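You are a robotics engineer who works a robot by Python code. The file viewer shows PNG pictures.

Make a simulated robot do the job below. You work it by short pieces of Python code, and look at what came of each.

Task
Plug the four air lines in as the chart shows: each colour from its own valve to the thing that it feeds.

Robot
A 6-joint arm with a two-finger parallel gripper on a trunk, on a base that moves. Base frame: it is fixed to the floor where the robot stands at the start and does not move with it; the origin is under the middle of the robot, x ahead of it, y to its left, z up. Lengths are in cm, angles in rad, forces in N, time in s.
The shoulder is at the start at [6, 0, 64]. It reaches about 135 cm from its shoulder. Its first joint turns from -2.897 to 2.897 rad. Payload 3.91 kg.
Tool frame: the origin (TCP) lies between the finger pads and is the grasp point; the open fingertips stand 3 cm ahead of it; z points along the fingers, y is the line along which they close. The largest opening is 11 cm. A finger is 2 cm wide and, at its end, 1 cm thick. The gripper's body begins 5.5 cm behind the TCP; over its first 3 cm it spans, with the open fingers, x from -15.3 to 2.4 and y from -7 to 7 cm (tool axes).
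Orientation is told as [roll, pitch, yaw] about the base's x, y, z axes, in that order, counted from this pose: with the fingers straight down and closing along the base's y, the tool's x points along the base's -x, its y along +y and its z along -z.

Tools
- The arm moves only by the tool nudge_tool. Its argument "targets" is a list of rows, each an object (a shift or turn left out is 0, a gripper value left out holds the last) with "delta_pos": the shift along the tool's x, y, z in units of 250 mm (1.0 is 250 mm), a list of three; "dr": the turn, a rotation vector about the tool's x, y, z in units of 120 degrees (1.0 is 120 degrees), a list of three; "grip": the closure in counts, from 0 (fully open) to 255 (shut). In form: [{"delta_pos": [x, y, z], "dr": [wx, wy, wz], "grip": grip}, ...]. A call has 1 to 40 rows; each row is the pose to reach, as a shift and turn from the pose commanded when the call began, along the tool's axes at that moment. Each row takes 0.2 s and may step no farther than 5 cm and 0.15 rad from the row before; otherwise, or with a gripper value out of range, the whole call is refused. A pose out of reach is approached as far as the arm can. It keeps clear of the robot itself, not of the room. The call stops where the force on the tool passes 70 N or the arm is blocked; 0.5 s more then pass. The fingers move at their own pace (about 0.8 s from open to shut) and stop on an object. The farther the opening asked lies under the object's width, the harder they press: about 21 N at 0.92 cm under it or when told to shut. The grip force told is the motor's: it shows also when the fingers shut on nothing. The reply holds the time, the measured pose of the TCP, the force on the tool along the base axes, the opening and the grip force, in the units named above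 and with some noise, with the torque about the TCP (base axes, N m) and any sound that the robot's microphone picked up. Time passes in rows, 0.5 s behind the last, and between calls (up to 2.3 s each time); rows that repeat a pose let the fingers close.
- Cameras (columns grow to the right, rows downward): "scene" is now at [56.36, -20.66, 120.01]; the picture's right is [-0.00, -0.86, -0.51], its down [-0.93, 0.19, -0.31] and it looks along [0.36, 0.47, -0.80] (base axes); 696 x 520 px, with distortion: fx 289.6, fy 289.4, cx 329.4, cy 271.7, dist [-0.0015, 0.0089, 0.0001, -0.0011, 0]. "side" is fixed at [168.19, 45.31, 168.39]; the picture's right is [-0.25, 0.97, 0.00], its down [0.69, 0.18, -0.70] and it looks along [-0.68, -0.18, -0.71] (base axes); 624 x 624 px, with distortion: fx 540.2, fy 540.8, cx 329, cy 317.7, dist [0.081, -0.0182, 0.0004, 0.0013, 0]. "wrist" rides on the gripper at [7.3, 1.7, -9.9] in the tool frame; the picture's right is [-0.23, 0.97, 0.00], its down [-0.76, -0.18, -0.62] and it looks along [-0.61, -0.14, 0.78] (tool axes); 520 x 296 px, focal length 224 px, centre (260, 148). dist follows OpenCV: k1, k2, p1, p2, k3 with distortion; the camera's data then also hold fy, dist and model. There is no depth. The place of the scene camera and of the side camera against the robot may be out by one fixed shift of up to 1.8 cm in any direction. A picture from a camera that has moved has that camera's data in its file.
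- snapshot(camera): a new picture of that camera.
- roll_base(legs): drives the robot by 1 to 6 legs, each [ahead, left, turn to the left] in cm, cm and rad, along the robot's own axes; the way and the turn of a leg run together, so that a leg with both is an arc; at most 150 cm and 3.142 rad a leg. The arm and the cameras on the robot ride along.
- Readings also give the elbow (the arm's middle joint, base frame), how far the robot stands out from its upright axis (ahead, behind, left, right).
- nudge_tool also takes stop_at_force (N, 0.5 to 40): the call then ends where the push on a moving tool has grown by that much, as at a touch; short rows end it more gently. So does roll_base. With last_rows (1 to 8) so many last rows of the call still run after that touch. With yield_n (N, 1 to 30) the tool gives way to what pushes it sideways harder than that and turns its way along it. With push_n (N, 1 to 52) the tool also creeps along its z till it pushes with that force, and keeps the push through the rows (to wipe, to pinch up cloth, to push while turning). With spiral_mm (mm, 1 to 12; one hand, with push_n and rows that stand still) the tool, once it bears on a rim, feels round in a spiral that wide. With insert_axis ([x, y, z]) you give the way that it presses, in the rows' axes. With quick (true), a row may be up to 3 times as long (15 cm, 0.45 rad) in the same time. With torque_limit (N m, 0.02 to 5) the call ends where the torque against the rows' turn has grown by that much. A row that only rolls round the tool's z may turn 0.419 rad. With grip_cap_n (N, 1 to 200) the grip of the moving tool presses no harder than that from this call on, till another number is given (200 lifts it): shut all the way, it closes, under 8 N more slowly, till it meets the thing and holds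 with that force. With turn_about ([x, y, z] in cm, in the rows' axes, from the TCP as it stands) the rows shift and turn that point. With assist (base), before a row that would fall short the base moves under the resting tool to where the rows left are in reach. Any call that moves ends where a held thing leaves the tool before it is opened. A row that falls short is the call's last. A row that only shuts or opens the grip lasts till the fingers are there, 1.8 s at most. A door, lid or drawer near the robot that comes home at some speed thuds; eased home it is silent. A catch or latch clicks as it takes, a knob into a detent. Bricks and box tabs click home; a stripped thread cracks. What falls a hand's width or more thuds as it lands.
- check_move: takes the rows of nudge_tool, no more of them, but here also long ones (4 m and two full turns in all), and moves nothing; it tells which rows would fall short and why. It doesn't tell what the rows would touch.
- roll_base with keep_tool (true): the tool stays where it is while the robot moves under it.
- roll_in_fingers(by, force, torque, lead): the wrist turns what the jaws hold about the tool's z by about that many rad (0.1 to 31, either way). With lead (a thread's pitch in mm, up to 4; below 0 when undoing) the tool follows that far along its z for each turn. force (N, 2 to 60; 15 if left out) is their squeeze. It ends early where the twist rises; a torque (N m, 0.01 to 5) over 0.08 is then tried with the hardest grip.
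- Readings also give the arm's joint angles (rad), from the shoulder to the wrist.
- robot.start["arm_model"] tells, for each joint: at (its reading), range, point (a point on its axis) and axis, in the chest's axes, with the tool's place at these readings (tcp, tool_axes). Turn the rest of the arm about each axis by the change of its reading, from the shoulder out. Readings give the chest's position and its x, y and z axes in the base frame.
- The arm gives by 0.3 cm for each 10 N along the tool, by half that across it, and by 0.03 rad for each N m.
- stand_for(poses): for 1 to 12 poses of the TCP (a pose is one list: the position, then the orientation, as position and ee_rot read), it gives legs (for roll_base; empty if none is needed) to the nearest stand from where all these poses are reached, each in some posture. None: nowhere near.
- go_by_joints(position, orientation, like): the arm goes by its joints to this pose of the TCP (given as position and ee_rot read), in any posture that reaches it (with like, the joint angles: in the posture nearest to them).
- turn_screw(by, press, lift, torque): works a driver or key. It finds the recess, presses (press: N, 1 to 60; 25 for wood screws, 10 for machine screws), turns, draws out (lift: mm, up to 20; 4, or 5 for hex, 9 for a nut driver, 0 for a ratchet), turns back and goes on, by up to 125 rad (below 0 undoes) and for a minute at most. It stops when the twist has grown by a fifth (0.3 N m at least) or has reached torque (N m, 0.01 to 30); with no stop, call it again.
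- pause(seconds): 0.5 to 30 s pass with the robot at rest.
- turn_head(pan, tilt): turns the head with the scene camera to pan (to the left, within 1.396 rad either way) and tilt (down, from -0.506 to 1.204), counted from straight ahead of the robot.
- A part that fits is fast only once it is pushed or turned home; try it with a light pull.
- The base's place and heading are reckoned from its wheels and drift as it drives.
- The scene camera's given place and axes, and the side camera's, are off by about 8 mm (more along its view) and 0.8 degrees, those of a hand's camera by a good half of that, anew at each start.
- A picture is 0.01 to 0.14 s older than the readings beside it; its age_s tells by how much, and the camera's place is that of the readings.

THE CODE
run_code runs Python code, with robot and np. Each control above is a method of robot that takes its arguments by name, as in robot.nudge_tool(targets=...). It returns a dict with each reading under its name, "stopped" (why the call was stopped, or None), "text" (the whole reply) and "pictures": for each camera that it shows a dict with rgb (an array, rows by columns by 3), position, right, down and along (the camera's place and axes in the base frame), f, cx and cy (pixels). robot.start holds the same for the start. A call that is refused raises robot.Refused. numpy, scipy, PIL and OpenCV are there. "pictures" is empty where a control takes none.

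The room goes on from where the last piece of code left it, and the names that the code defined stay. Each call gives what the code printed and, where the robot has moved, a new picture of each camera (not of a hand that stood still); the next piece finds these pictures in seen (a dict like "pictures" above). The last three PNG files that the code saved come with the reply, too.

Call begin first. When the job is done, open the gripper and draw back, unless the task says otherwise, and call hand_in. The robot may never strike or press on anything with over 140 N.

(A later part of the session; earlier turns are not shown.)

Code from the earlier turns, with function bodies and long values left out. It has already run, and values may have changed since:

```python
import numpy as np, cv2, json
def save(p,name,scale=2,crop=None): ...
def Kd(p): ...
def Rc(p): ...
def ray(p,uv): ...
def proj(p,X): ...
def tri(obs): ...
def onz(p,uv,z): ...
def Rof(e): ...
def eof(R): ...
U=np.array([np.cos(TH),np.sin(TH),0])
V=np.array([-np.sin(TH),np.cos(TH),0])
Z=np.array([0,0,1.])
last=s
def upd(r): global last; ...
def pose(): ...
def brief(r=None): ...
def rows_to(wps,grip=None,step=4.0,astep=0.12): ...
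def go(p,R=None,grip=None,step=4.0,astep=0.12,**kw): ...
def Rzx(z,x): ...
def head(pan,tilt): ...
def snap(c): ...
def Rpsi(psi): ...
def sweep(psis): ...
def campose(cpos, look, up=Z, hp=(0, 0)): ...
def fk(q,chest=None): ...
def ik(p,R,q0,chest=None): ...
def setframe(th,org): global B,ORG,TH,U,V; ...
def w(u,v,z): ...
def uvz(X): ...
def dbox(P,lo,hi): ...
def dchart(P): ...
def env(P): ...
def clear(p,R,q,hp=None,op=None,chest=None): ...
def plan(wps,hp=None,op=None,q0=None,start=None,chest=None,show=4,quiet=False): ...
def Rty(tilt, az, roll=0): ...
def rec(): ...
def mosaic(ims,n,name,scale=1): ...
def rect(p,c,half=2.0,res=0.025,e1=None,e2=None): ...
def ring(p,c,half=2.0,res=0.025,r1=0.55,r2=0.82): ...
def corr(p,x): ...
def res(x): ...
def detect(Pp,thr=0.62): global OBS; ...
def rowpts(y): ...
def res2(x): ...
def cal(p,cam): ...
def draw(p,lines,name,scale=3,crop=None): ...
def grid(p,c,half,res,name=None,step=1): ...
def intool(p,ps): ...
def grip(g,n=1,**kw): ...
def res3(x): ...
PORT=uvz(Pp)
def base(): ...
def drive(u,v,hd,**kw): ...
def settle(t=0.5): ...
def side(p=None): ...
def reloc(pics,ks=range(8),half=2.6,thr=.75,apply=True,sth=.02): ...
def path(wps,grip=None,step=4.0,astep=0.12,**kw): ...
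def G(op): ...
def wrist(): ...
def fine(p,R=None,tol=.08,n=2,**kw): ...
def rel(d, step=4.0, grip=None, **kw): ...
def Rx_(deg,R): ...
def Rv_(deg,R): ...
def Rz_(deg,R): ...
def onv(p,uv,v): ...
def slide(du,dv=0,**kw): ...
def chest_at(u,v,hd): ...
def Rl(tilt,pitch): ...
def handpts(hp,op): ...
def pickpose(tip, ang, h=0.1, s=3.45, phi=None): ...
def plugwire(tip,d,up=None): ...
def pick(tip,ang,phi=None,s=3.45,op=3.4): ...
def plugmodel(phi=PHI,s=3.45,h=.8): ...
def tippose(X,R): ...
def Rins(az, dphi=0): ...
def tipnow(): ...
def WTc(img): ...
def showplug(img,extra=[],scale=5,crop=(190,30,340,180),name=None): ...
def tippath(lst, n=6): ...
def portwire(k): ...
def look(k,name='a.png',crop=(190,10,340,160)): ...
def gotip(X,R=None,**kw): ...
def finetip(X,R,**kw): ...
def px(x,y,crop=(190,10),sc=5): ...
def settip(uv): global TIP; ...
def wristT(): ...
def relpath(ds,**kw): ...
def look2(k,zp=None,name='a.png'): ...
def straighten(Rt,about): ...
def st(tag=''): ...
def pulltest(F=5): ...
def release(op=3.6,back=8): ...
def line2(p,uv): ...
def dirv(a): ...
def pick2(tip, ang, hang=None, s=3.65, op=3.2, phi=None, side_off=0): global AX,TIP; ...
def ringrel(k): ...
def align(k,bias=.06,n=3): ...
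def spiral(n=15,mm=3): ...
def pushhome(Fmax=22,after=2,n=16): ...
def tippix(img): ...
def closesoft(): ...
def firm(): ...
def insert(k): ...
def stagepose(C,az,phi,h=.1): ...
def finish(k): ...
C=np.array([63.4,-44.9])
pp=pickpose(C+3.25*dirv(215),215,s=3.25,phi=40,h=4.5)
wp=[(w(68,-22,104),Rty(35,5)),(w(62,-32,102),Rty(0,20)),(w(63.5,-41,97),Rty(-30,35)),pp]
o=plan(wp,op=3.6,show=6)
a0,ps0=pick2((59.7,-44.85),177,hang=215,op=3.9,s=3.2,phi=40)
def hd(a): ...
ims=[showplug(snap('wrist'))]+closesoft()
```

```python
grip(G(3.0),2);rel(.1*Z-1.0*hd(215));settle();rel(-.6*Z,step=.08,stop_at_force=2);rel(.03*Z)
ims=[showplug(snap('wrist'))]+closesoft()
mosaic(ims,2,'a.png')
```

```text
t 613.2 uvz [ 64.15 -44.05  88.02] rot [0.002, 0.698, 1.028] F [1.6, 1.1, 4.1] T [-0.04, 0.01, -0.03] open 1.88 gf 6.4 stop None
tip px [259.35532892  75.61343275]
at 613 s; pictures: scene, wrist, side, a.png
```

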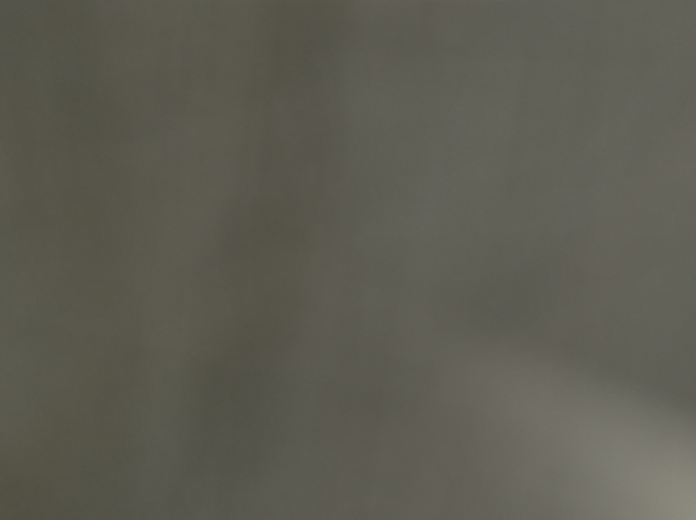

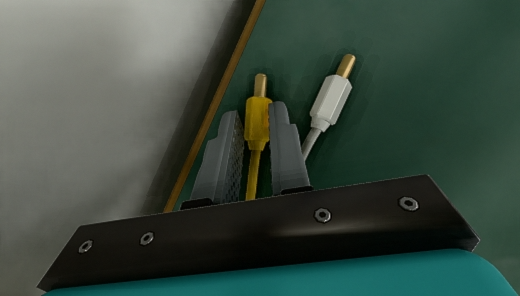

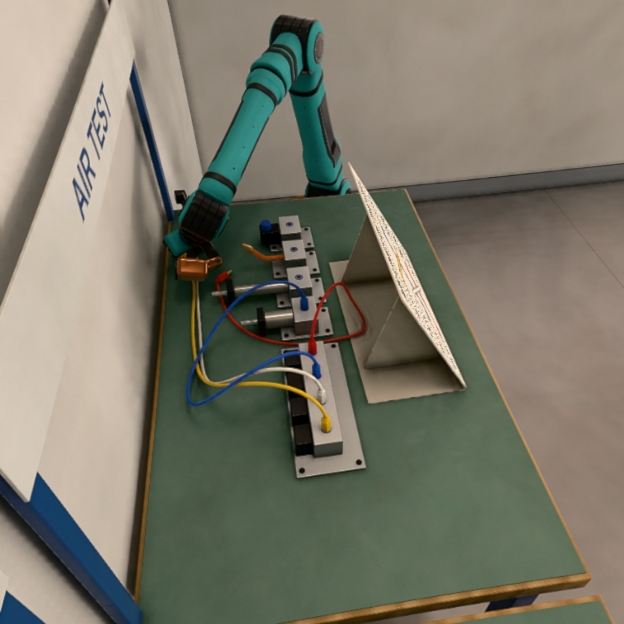

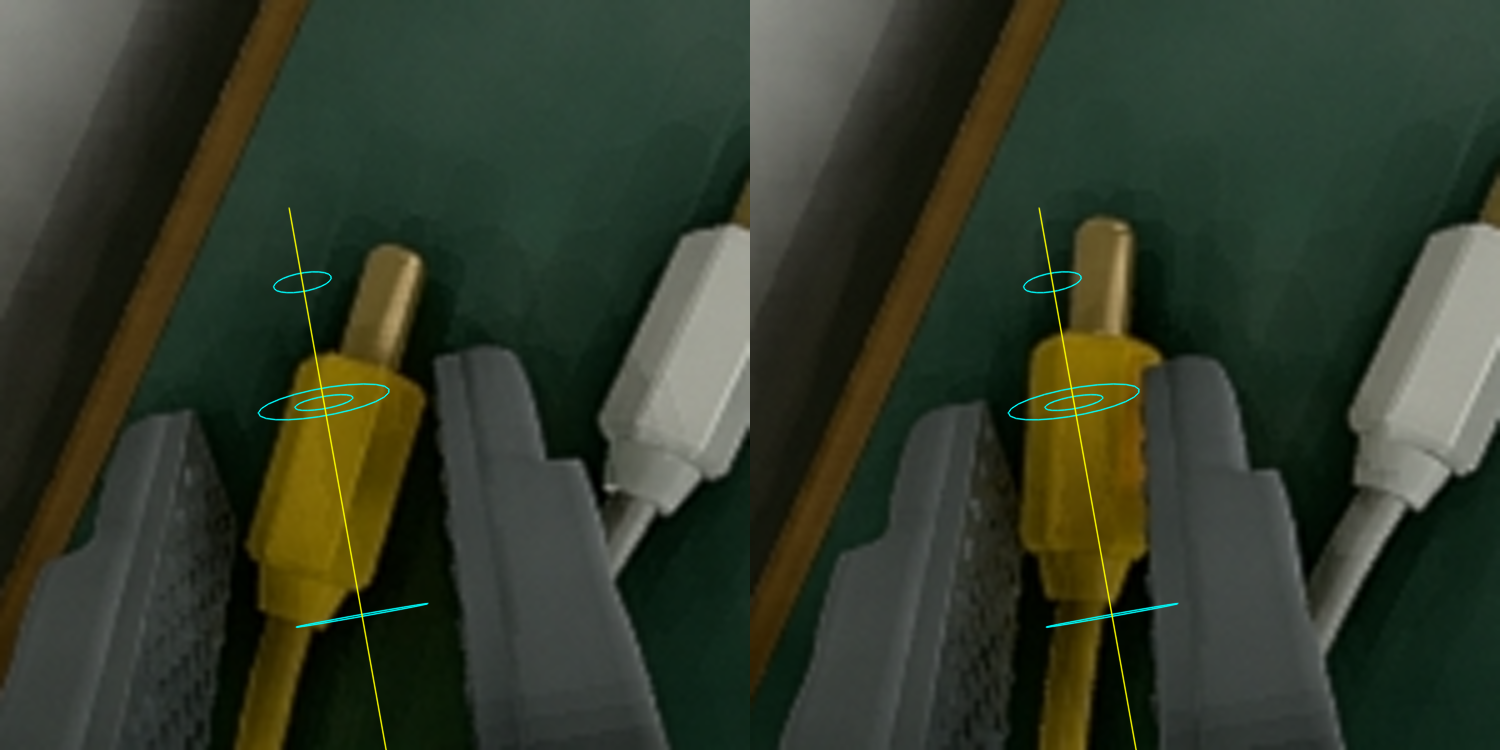

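```python
grip(G(2.6),2);rel(.1*Z+.35*hd(215)+.12*hd(125));settle();rel(-.6*Z,step=.08,stop_at_force=2);rel(.03*Z)
ims=[showplug(snap('wrist'))]+closesoft()
mosaic(ims,2,'a.png')
```

```text
t 620.3 uvz [ 63.74 -44.33  87.97] rot [0.005, 0.696, 1.034] F [0.7, 1.7, 4.6] T [0.0, 0.05, 0.01] open 1.83 gf 6.7 stop None
tip px [256.71697656  73.20209549]
at 620 s; pictures: scene, wrist, side, a.png
```

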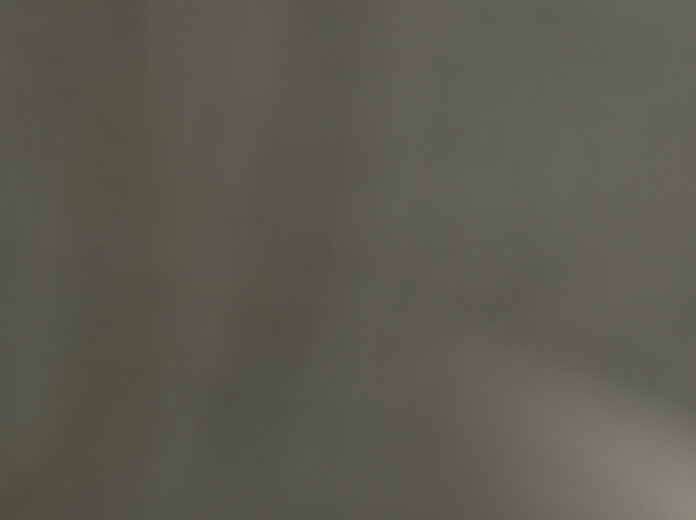

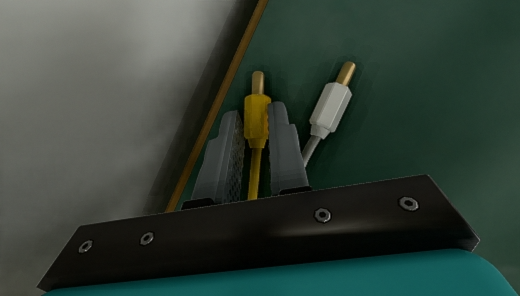

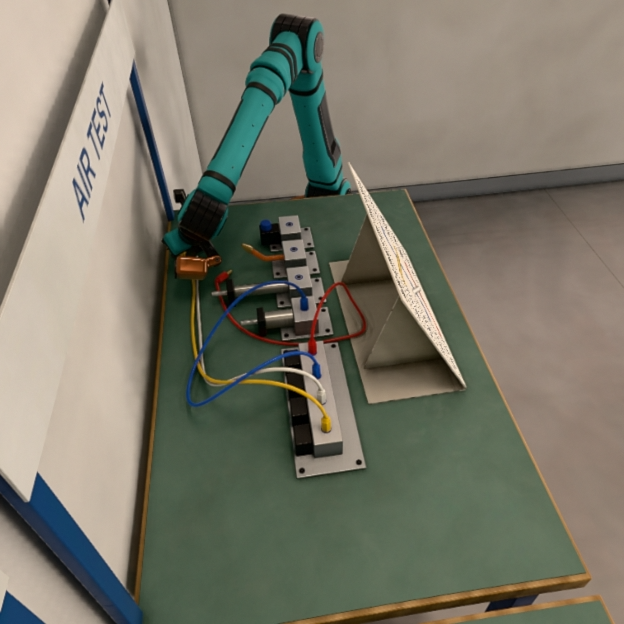

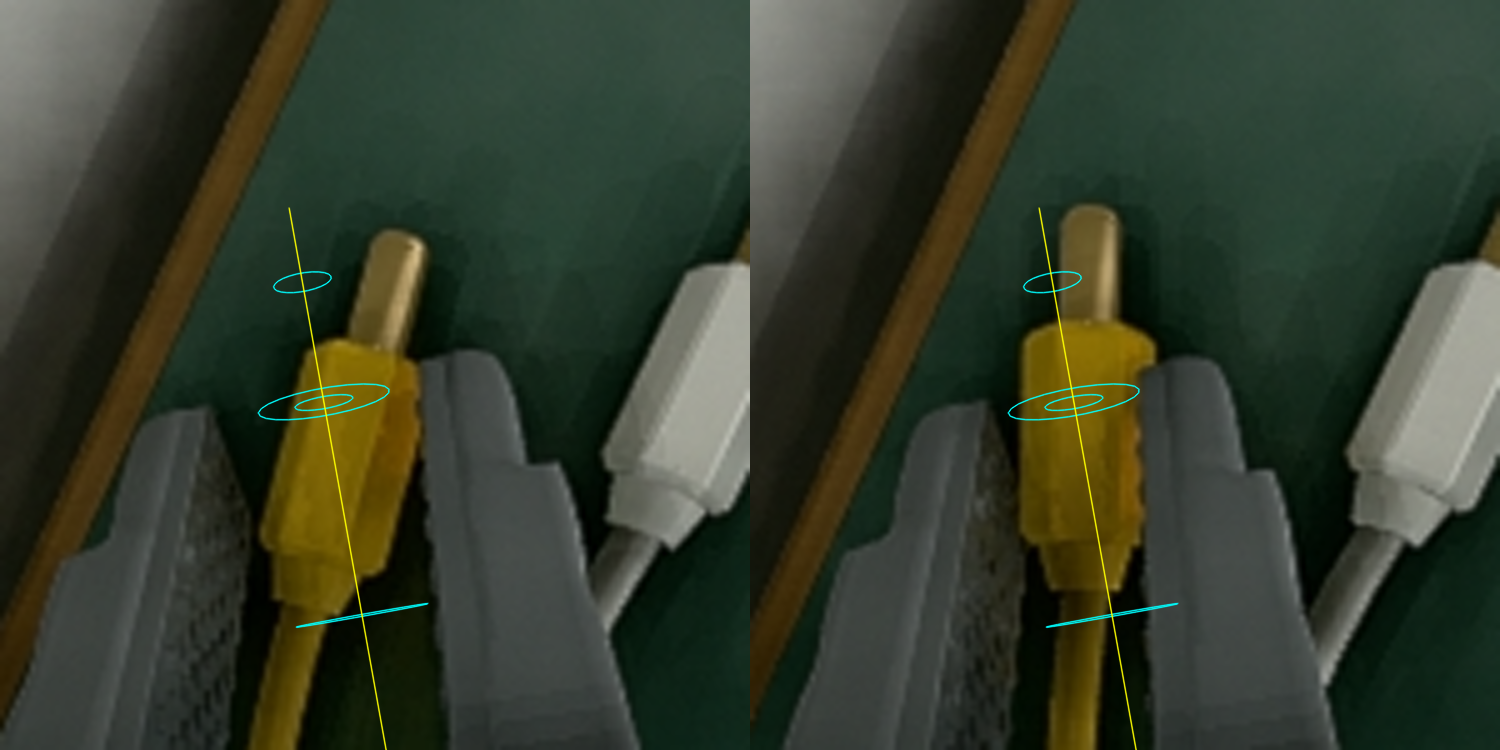

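```python
grip(G(3.7),2);rel(.1*Z+.2*hd(125));rel(.6*hd(215));settle();i0=showplug(snap('wrist'))
save(i0,'a.png',1);brief()
```

```text
t 623.9 uvz [ 63.03 -44.55  87.93] rot [0.012, 0.698, 1.037] F [0.4, 0.5, 0.5] T [-0.03, 0.0, 0.02] open 3.7 gf 0.0 stop None
at 624 s; pictures: scene, wrist, side, a.png
```

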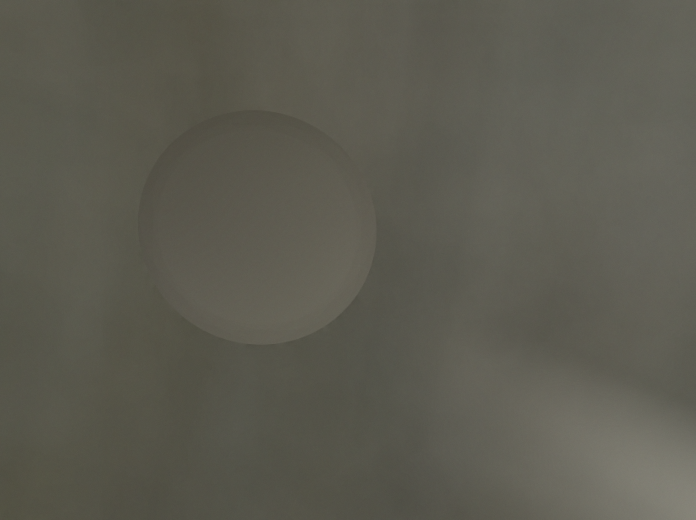

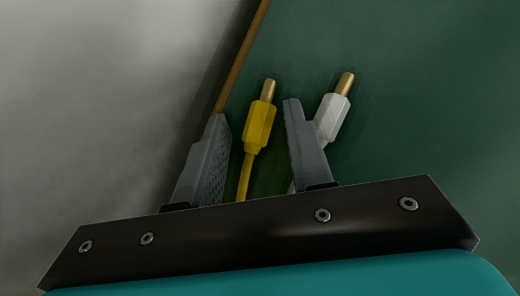

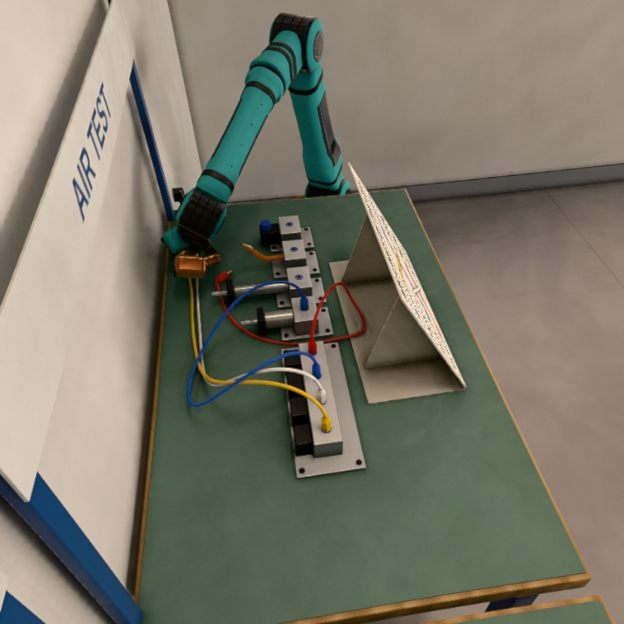

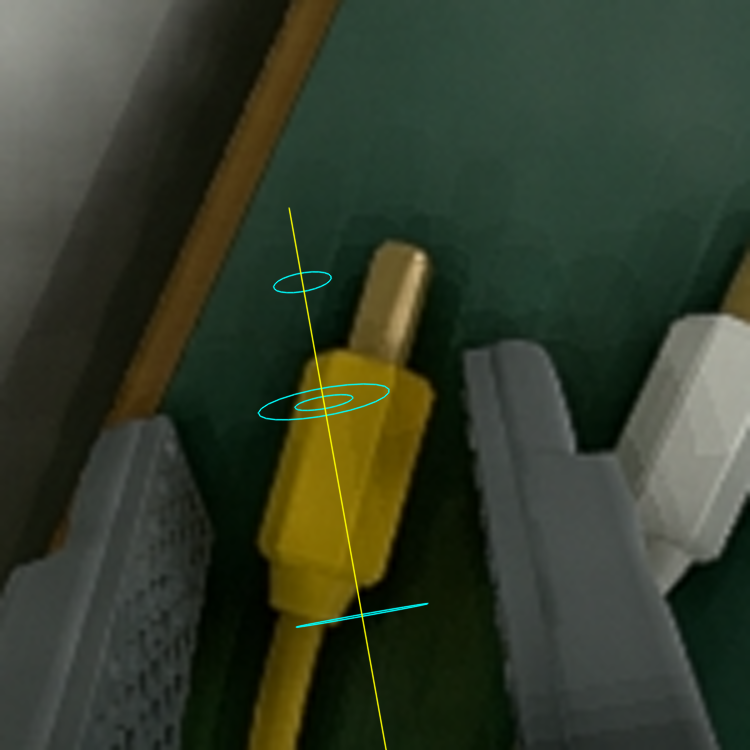

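```python
import inspect
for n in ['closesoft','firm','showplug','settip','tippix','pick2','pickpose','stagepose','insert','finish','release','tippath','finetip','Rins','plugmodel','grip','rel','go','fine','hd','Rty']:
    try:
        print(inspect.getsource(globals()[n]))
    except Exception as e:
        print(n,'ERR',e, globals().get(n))
```

```text
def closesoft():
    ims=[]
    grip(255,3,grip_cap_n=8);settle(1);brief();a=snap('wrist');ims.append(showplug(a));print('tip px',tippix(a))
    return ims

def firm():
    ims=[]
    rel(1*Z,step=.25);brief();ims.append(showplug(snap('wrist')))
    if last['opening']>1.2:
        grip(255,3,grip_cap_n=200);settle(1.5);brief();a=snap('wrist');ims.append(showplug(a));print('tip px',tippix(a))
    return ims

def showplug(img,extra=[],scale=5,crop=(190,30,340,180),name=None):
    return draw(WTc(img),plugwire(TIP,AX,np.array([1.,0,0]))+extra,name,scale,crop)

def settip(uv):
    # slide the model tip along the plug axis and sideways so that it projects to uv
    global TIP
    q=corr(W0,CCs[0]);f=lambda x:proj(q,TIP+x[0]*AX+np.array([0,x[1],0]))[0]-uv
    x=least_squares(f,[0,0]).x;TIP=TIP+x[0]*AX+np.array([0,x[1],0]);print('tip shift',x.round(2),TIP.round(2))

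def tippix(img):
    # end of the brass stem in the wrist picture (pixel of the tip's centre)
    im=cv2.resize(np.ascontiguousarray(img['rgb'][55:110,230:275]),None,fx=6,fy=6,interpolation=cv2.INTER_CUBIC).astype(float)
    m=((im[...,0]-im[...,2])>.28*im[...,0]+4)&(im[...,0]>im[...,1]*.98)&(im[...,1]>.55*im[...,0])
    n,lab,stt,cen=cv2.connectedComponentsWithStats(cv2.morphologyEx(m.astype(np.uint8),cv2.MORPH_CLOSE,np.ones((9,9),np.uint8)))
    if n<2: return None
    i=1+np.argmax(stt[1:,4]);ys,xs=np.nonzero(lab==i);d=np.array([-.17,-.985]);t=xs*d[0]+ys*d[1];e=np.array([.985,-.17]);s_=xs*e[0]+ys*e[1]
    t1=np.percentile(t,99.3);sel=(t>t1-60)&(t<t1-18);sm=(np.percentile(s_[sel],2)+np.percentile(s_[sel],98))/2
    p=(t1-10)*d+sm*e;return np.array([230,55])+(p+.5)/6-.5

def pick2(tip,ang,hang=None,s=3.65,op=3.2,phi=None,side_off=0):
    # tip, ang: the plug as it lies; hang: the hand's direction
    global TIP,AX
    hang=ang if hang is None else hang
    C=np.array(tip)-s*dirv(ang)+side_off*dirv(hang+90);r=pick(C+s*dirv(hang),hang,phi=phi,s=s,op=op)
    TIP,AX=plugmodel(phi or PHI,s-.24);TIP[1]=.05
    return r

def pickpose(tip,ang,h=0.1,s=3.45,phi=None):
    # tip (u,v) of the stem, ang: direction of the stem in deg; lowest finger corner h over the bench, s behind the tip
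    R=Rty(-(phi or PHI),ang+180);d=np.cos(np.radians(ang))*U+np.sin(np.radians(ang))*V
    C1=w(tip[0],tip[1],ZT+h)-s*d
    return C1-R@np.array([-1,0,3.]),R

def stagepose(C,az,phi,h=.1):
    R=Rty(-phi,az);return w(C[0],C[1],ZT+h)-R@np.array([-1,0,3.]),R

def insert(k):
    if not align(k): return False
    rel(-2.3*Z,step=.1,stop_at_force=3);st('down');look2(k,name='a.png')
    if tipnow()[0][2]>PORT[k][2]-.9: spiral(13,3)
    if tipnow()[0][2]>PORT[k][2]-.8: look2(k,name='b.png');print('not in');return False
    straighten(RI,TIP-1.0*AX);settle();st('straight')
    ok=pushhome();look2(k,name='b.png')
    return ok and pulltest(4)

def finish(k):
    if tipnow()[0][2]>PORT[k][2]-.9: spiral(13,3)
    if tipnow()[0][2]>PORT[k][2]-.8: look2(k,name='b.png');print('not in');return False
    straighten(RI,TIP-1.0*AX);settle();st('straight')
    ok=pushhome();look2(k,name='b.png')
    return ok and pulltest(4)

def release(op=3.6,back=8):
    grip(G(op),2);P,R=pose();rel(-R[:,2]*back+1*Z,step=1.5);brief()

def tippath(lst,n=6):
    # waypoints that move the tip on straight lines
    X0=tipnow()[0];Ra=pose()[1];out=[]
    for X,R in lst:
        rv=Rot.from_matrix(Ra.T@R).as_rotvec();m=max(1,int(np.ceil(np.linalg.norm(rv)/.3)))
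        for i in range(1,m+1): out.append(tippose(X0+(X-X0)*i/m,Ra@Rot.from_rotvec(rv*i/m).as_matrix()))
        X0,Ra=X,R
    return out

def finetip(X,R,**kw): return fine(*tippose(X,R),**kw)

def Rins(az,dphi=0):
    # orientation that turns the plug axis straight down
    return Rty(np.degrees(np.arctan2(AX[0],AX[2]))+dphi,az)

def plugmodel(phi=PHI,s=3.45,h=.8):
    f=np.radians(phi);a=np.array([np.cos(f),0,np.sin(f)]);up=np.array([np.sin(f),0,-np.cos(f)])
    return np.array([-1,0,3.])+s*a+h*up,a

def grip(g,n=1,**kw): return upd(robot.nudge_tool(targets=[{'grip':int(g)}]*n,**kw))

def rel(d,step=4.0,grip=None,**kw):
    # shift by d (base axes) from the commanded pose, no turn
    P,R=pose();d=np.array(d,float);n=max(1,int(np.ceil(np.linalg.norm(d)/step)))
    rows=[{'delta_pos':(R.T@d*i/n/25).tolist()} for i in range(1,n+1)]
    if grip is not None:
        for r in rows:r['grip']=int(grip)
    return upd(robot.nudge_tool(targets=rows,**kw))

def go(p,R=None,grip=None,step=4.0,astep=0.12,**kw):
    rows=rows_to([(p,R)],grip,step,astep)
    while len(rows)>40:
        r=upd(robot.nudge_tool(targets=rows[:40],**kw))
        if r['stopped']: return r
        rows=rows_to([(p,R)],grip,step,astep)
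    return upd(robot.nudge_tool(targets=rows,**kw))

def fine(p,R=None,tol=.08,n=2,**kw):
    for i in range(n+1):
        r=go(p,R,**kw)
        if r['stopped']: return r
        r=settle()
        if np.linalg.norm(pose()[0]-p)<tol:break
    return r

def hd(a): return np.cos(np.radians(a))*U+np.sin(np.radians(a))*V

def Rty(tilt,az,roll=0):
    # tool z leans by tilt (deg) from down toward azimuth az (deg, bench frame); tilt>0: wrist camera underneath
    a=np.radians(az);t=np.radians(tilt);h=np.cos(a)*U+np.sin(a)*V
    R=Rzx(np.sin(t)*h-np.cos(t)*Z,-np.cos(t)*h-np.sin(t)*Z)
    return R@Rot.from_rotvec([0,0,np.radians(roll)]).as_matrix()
at 624 s; pictures: none, as the robot has not moved
```

```python
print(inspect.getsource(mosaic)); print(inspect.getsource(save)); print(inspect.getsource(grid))
rel(.4*hd(215),step=.2);settle();brief()
ims=[showplug(snap('wrist'))]
ims+=closesoft()
rel(.3*Z,step=.1);settle(1);brief();a=snap('wrist');ims.append(showplug(a));print(tippix(a))
mosaic(ims,'a.png')
```

```text
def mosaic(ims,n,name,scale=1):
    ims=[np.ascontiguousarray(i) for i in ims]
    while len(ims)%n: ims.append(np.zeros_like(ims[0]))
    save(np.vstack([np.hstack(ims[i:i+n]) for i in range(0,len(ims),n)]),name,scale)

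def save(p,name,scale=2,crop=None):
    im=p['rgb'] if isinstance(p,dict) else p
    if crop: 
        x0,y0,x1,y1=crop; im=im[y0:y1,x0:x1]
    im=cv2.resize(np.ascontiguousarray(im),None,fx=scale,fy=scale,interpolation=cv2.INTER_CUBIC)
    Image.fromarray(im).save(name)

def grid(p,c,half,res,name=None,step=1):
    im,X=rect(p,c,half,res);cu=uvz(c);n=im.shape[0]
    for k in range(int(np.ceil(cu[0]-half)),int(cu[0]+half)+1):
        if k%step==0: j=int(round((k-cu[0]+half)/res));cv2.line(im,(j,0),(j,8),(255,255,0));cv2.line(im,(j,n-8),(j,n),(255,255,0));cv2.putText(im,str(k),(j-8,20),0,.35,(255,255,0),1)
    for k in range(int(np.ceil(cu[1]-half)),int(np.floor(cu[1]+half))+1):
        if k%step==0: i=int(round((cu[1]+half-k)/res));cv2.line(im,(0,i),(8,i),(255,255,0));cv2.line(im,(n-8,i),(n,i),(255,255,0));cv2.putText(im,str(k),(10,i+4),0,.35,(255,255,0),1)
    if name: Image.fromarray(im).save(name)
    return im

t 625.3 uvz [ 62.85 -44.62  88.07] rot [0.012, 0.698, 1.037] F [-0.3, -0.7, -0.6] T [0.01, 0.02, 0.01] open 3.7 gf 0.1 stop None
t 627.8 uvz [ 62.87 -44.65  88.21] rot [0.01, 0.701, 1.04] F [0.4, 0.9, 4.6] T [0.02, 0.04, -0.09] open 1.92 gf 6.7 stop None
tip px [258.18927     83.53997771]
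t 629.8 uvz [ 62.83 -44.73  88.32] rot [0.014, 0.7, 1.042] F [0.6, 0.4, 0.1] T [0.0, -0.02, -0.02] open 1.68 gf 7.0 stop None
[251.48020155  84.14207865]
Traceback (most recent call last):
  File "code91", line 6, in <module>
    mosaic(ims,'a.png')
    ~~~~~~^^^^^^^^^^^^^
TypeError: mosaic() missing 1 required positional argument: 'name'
at 630 s; pictures: scene, wrist, side
```

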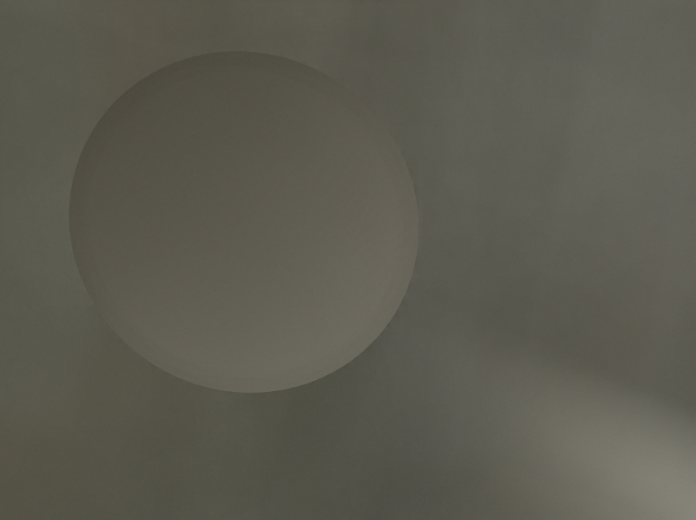

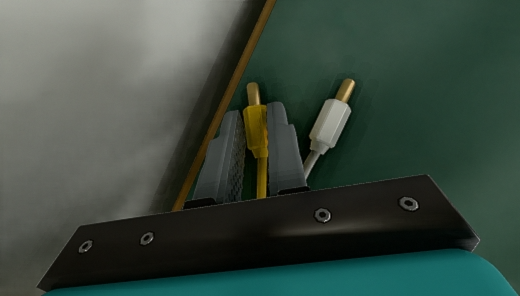

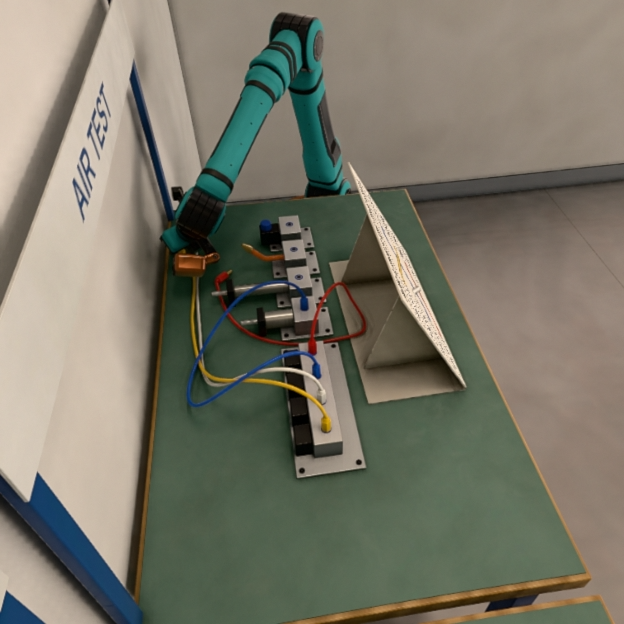

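```python
mosaic(ims,3,'a.png')
```

```text
at 630 s; pictures: none, as the robot has not moved
```

```python
import os
print(os.getcwd(), [i.shape for i in ims])
mosaic(ims,3,'m1.png')
print(os.listdir('.'))
```

```text
/workdir/runs/start0 [(750, 750, 3), (750, 750, 3), (750, 750, 3)]
['now.json', '.link', '.new', 'a.png', '.mark', 'c.png', '.shown', 'm1.png', 'printed.txt', 'pics', 'b.png']
at 630 s; pictures: none, as the robot has not moved
```

View /workdir/runs/start0/m1.png

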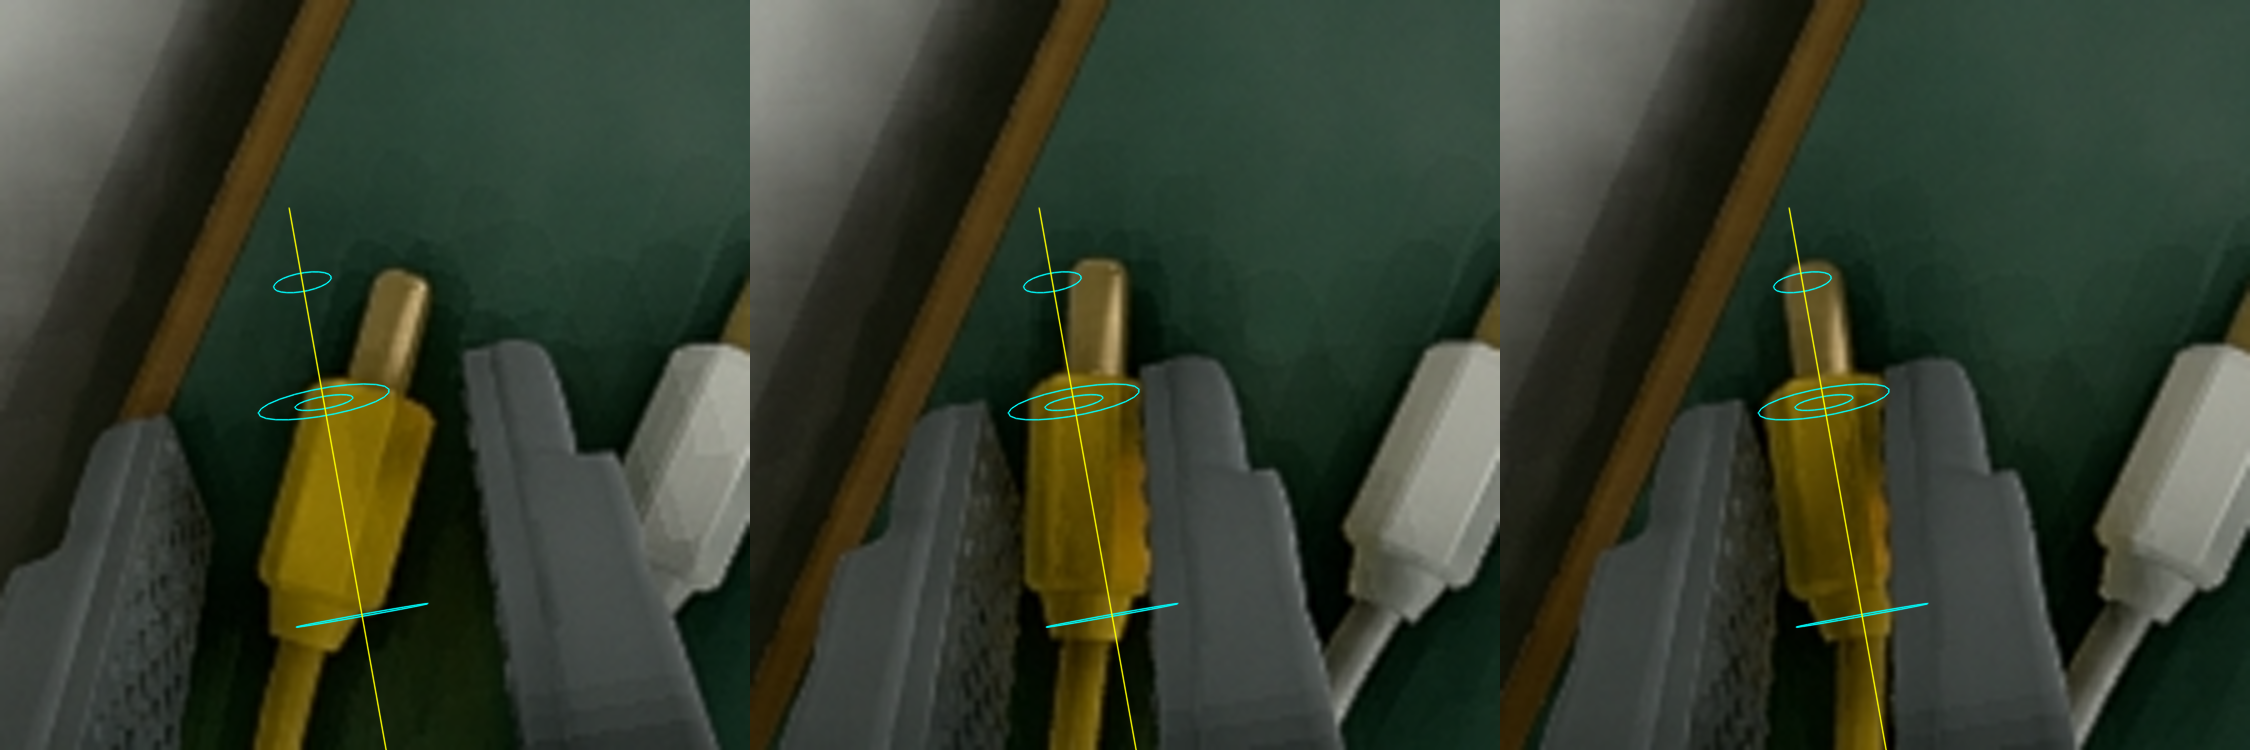

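```python
ims=firm()
mosaic(ims,2,'m2.png')
```

```text
t 630.9 uvz [ 62.73 -44.79  89.27] rot [0.014, 0.7, 1.042] F [0.6, -0.8, -0.4] T [0.0, 0.02, 0.01] open 1.68 gf 7.5 stop None
t 633.1 uvz [ 62.86 -44.63  89.09] rot [0.004, 0.704, 1.037] F [0.2, 0.2, 0.1] T [0.03, 0.03, 0.0] open 1.62 gf 20.7 stop None
tip px [246.59448617  57.070331  ]
at 633 s; pictures: scene, wrist, side, m2.png
```

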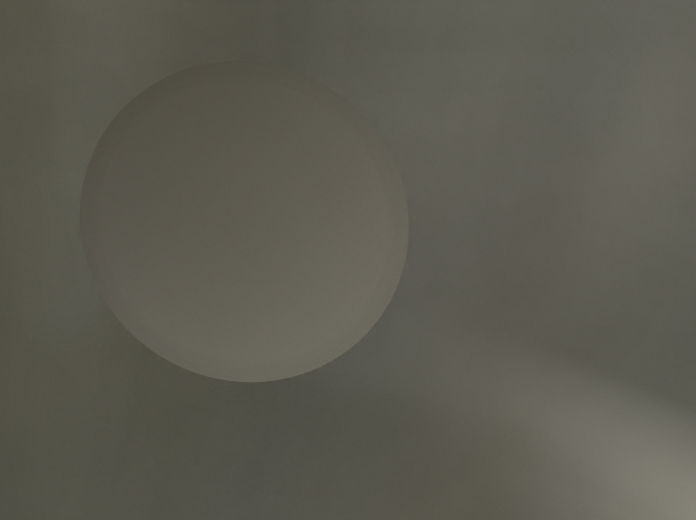

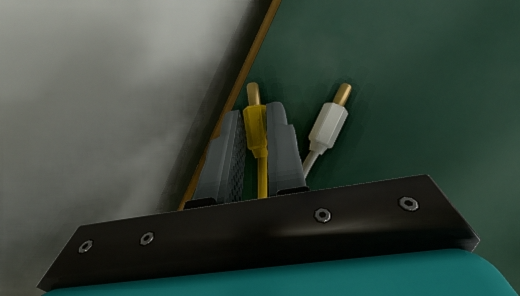

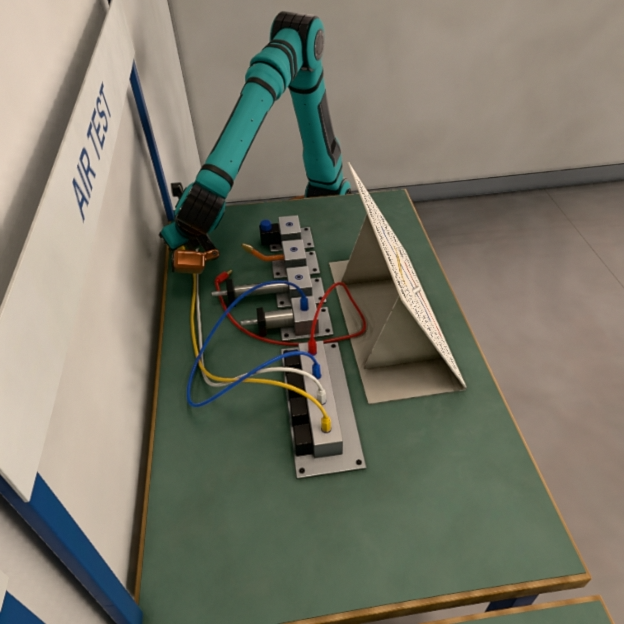

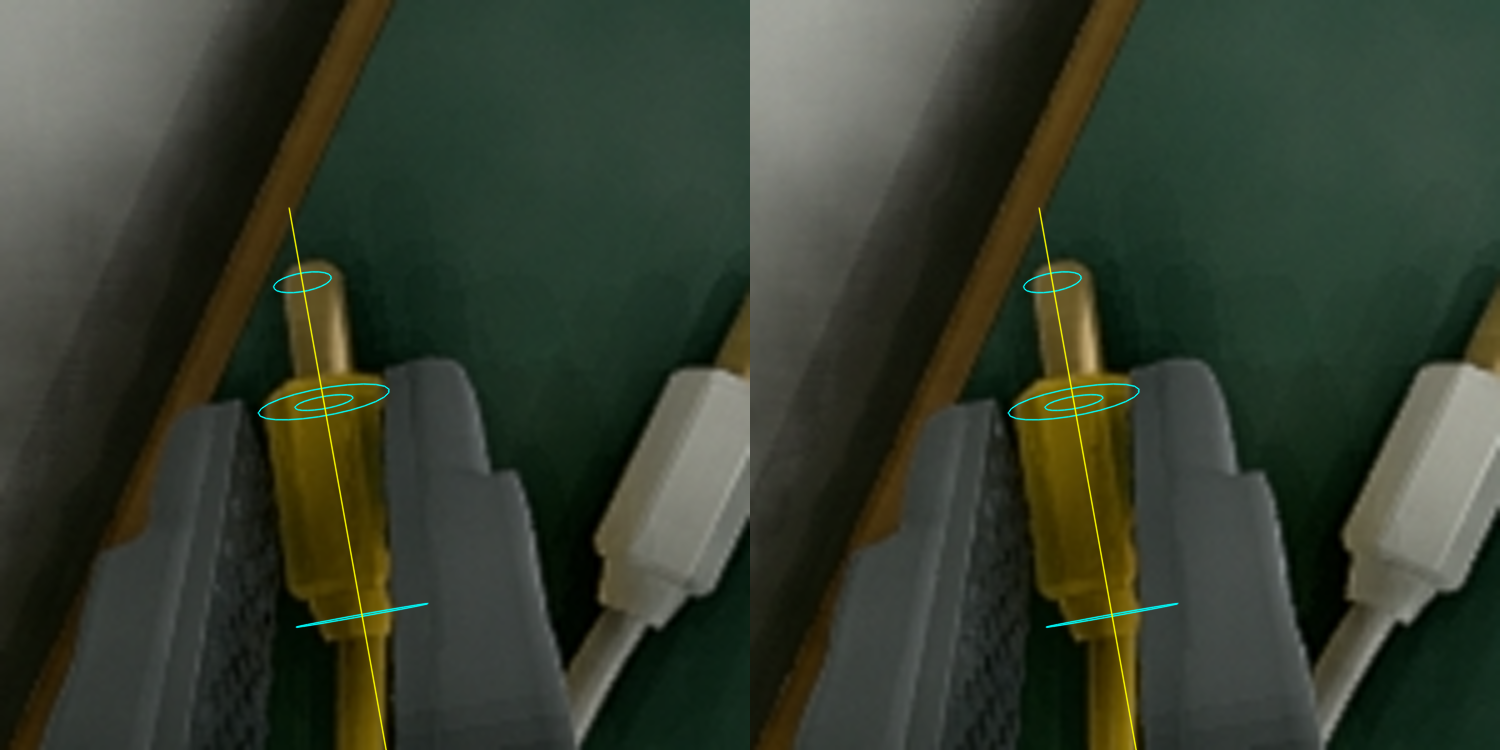

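```python
settip(np.array([252.2,84.1]))
print(uvz(tipnow()[0]).round(2))
RI=Rins(-3)
L=[(w(58,-42.5,91),Rty(-38,25)),(w(59,-39.5,98),Rty(-20,18)),(w(62,-35.5,104),Rty(5,10)),(w(66,-32,108),Rty(30,-5)),(w(71,-29,109),Rins(-12)),(w(79,-21.5,101),Rins(-5)),(w(*PORT[2])+3*Z,RI),(w(*PORT[2])-1.6*Z,RI)]
for i in range(1,len(L)+1):
    wp=tippath(L[:i]); r=plan(wp)
r=plan(tippath(L)[-1:],start=tippose(w(*PORT[2])+1*Z,RI),q0=r['q'],show=8)
```

```text
tip shift [0.09 0.16] [1.85 0.21 4.35]
[ 59.28 -46.89  86.97]
 plan: lim 0.31 err 0.00 jump 0.07 [('head-wall', 3.1), ('body-wall', 3.3), ('fing-table', 3.3), ('head-nozzle', 3.8)] q [ 0.33  0.23  0.    1.62 -0.53  1.69 -0.9 ]
 plan: lim 0.31 err 0.00 jump 0.07 [('head-wall', 3.1), ('body-wall', 3.3), ('fing-table', 3.3), ('head-nozzle', 3.8)] q [ 0.37  0.15  0.    1.52 -0.27  1.7  -0.87]
 plan: lim 0.31 err 0.00 jump 0.07 [('head-sign', 0.4), ('head-wall', 3.1), ('body-wall', 3.3), ('fing-table', 3.3)] q [ 0.42  0.05  0.    1.49  0.06  1.53 -0.78]
 plan: lim 0.31 err 0.00 jump 0.07 [('head-sign', 0.4), ('head-wall', 3.1), ('body-wall', 3.3), ('fing-table', 3.3)] q [ 0.42 -0.08  0.    1.6   0.27  1.16 -0.56]
 plan: lim 0.31 err 0.00 jump 0.11 [('head-sign', 0.4), ('head-wall', 3.1), ('body-wall', 3.3), ('fing-table', 3.3)] q [ 0.34 -0.16  0.    1.76  0.36  0.73 -0.48]
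 plan: lim 0.31 err 0.00 jump 0.11 [('head-sign', 0.4), ('head-wall', 3.1), ('body-wall', 3.3), ('fing-table', 3.3)] q [ 0.19 -0.08  0.    1.83  0.4   0.58 -0.52]
 plan: lim 0.31 err 0.00 jump 0.11 [('head-sign', 0.4), ('head-wall', 3.1), ('body-wall', 3.3), ('fing-table', 3.3)] q [ 0.13 -0.04  0.    1.93  0.47  0.44 -0.6 ]
 plan: lim 0.31 err 0.00 jump 0.11 [('fing-cons', 0.0), ('head-sign', 0.4), ('fing-long', 0.5), ('wcam-cons', 1.5)] q [ 0.13 -0.02  0.    1.99  0.58  0.36 -0.71]
 plan: lim 0.58 err 0.00 jump 0.00 [('fing-cons', 0.0), ('fing-long', 0.5), ('wcam-cons', 1.5), ('body-nozzle', 2.3), ('fing-nozzle', 3.4), ('wcam-nozzle', 4.7), ('wcam-knob', 4.9), ('body-cons', 4.9)] q [ 0.13 -0.02  0.    1.99  0.58  0.36 -0.71]
at 633 s; pictures: none, as the robot has not moved
```

```python
q0=r['q']
for az in (-25,-18,-12,-6,0,6):
    R_=Rins(az);print(az,end='')
    plan([tippose(w(*PORT[2])-1.6*Z,R_)],start=tippose(w(*PORT[2])+3*Z,R_),q0=q0,show=7)
L=[(w(58,-42,91),Rty(-38,25)),(w(59,-37.5,97),Rty(-22,15)),(w(62,-33,103),Rty(5,5)),(w(66,-30,107),Rty(30,-8)),(w(71,-28,108),Rins(-12))]
for i in range(1,len(L)+1):
    wp=tippath(L[:i]); r=plan(wp)
```

```text
-25 plan: lim 0.57 err 0.00 jump 1.35 [('fing-cons', 0.0), ('fing-long', 0.6), ('body-nozzle', 2.2), ('fore-chart', 2.3), ('body-chart', 2.8), ('fing-nozzle', 4.3), ('wcam-cons', 4.8)] q [ 0.01 -0.02  0.    1.99 -0.57  0.36  0.7 ]
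-18 plan: lim 0.57 err 0.00 jump 0.96 [('fing-cons', 0.0), ('fing-long', 0.5), ('body-nozzle', 2.2), ('wcam-cons', 3.4), ('fing-nozzle', 3.8), ('fore-chart', 4.2), ('body-chart', 4.7)] q [ 0.04 -0.02  0.    2.   -0.23  0.3   0.28]
-12 plan: lim 0.57 err 0.00 jump 0.57 [('fing-cons', 0.0), ('fing-long', 0.5), ('body-nozzle', 2.2), ('wcam-cons', 2.3), ('fing-nozzle', 3.6), ('body-cons', 4.9), ('fing-table', 5.1)] q [ 0.08 -0.02  0.    2.    0.13  0.29 -0.15]
-6 plan: lim 0.57 err 0.00 jump 0.21 [('fing-cons', 0.0), ('fing-long', 0.5), ('wcam-cons', 1.6), ('body-nozzle', 2.3), ('fing-nozzle', 3.4), ('body-cons', 4.9), ('fing-table', 5.1)] q [ 0.11 -0.02  0.    1.99  0.45  0.33 -0.55]
0 plan: lim 0.58 err 0.00 jump 0.07 [('fing-cons', 0.0), ('fing-long', 0.5), ('wcam-cons', 1.5), ('body-nozzle', 2.4), ('fing-nozzle', 3.5), ('wcam-knob', 4.1), ('wcam-nozzle', 4.3)] q [ 0.14 -0.01  0.    1.98  0.68  0.4  -0.85]
6 plan: lim 0.59 err 0.00 jump 0.28 [('fing-cons', 0.0), ('fing-long', 0.5), ('wcam-cons', 1.5), ('body-nozzle', 2.4), ('wcam-knob', 2.6), ('fing-nozzle', 3.6), ('wcam-nozzle', 3.7)] q [ 0.17  0.    0.    1.97  0.81  0.49 -1.06]
 plan: lim 0.31 err 0.00 jump 0.05 [('fing-table', 2.6), ('head-wall', 3.0), ('body-wall', 3.0), ('head-nozzle', 3.4)] q [ 0.32  0.23  0.    1.63 -0.52  1.7  -0.89]
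 plan: lim 0.29 err 0.00 jump 0.06 [('fing-table', 2.6), ('head-wall', 3.0), ('body-wall', 3.0), ('head-nozzle', 3.4)] q [ 0.34  0.15  0.    1.54 -0.27  1.72 -0.79]
 plan: lim 0.29 err 0.00 jump 0.06 [('head-sign', 2.3), ('fing-table', 2.6), ('head-wall', 3.0), ('body-wall', 3.0)] q [ 0.39  0.02  0.    1.54  0.05  1.51 -0.66]
 plan: lim 0.29 err 0.00 jump 0.07 [('head-sign', 2.3), ('fing-table', 2.6), ('head-wall', 3.0), ('body-wall', 3.0)] q [ 0.38 -0.11  0.    1.65  0.23  1.12 -0.47]
 plan: lim 0.29 err 0.00 jump 0.11 [('head-sign', 2.3), ('fing-table', 2.6), ('head-wall', 3.0), ('body-wall', 3.0)] q [ 0.33 -0.17  0.    1.78  0.35  0.71 -0.46]
at 633 s; pictures: none, as the robot has not moved
```

```python
path(tippath(L[:2]),step=1.2,astep=.06);brief()
if not last['stopped'] and last['opening']>1.3:
    path(tippath(L[2:3]),step=1.5,astep=.07);brief()
a=snap('wrist');print(tippix(a))
s_=snap('side');save(s_,'m3.png',3,(140,180,420,480))
```

```text
t 636.5 uvz [ 62.22 -37.07 100.48] rot [0.007, 0.383, 0.682] F [-0.5, 0.3, -0.4] T [-0.02, -0.02, 0.02] open 1.62 gf 20.8 stop None
t 638.7 uvz [ 63.45 -33.04 107.51] rot [0.003, -0.096, 0.505] F [-0.4, 0.2, -0.9] T [-0.03, 0.02, 0.04] open 1.62 gf 21.1 stop None
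[253.38914945  84.15688175]
at 639 s; pictures: scene, wrist, side, m3.png
```

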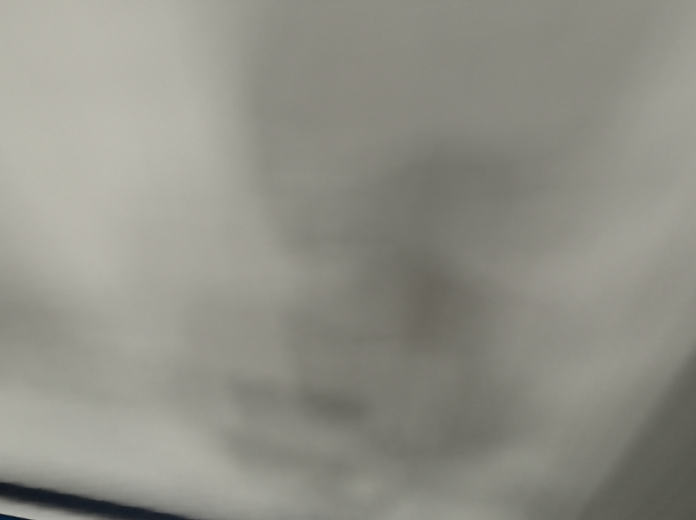

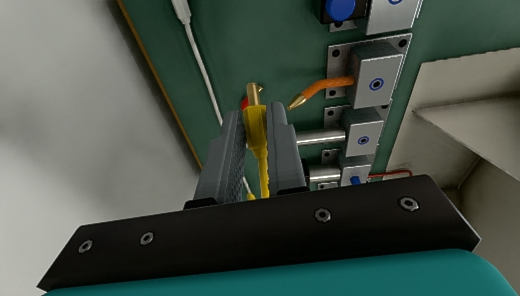

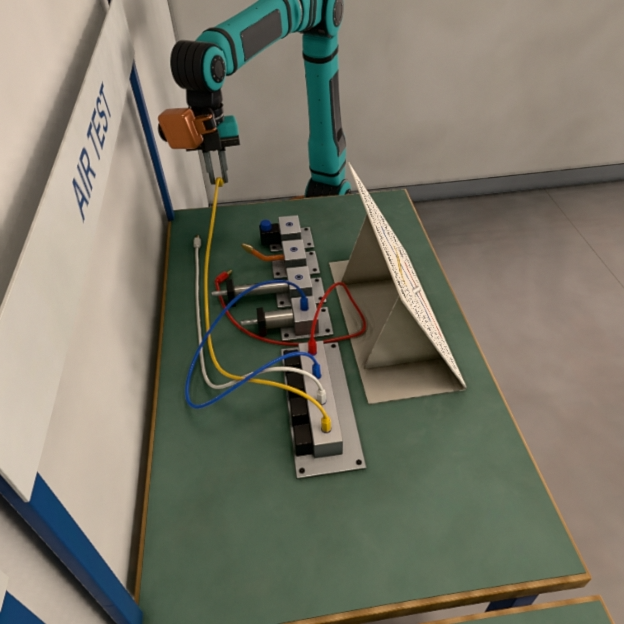

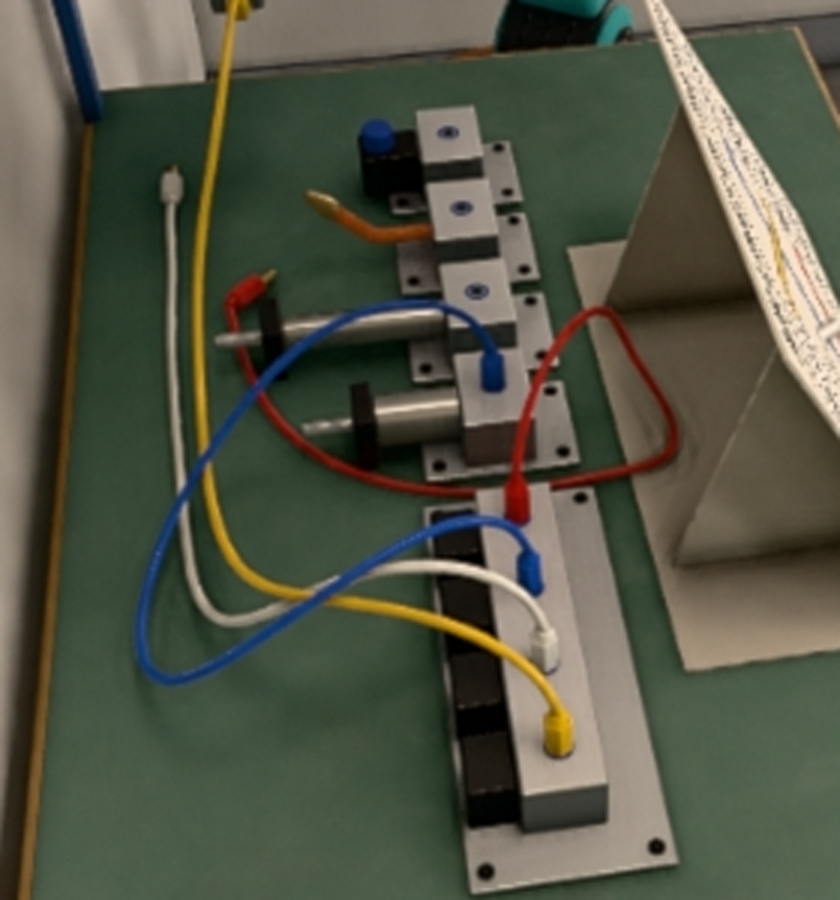

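```python
path(tippath(L[3:]),step=1.5,astep=.07);brief()
a=snap('wrist');print(tippix(a))
s_=snap('side');save(s_,'m3.png',3,(140,120,420,480))
```

```text
t 642.2 uvz [ 69.03 -27.75 112.07] rot [-0.008, -0.867, 0.219] F [1.0, 0.2, -0.1] T [0.02, 0.02, 0.02] open 1.62 gf 20.6 stop None
[251.42297862  85.04228664]
at 642 s; pictures: scene, wrist, side, m3.png
```

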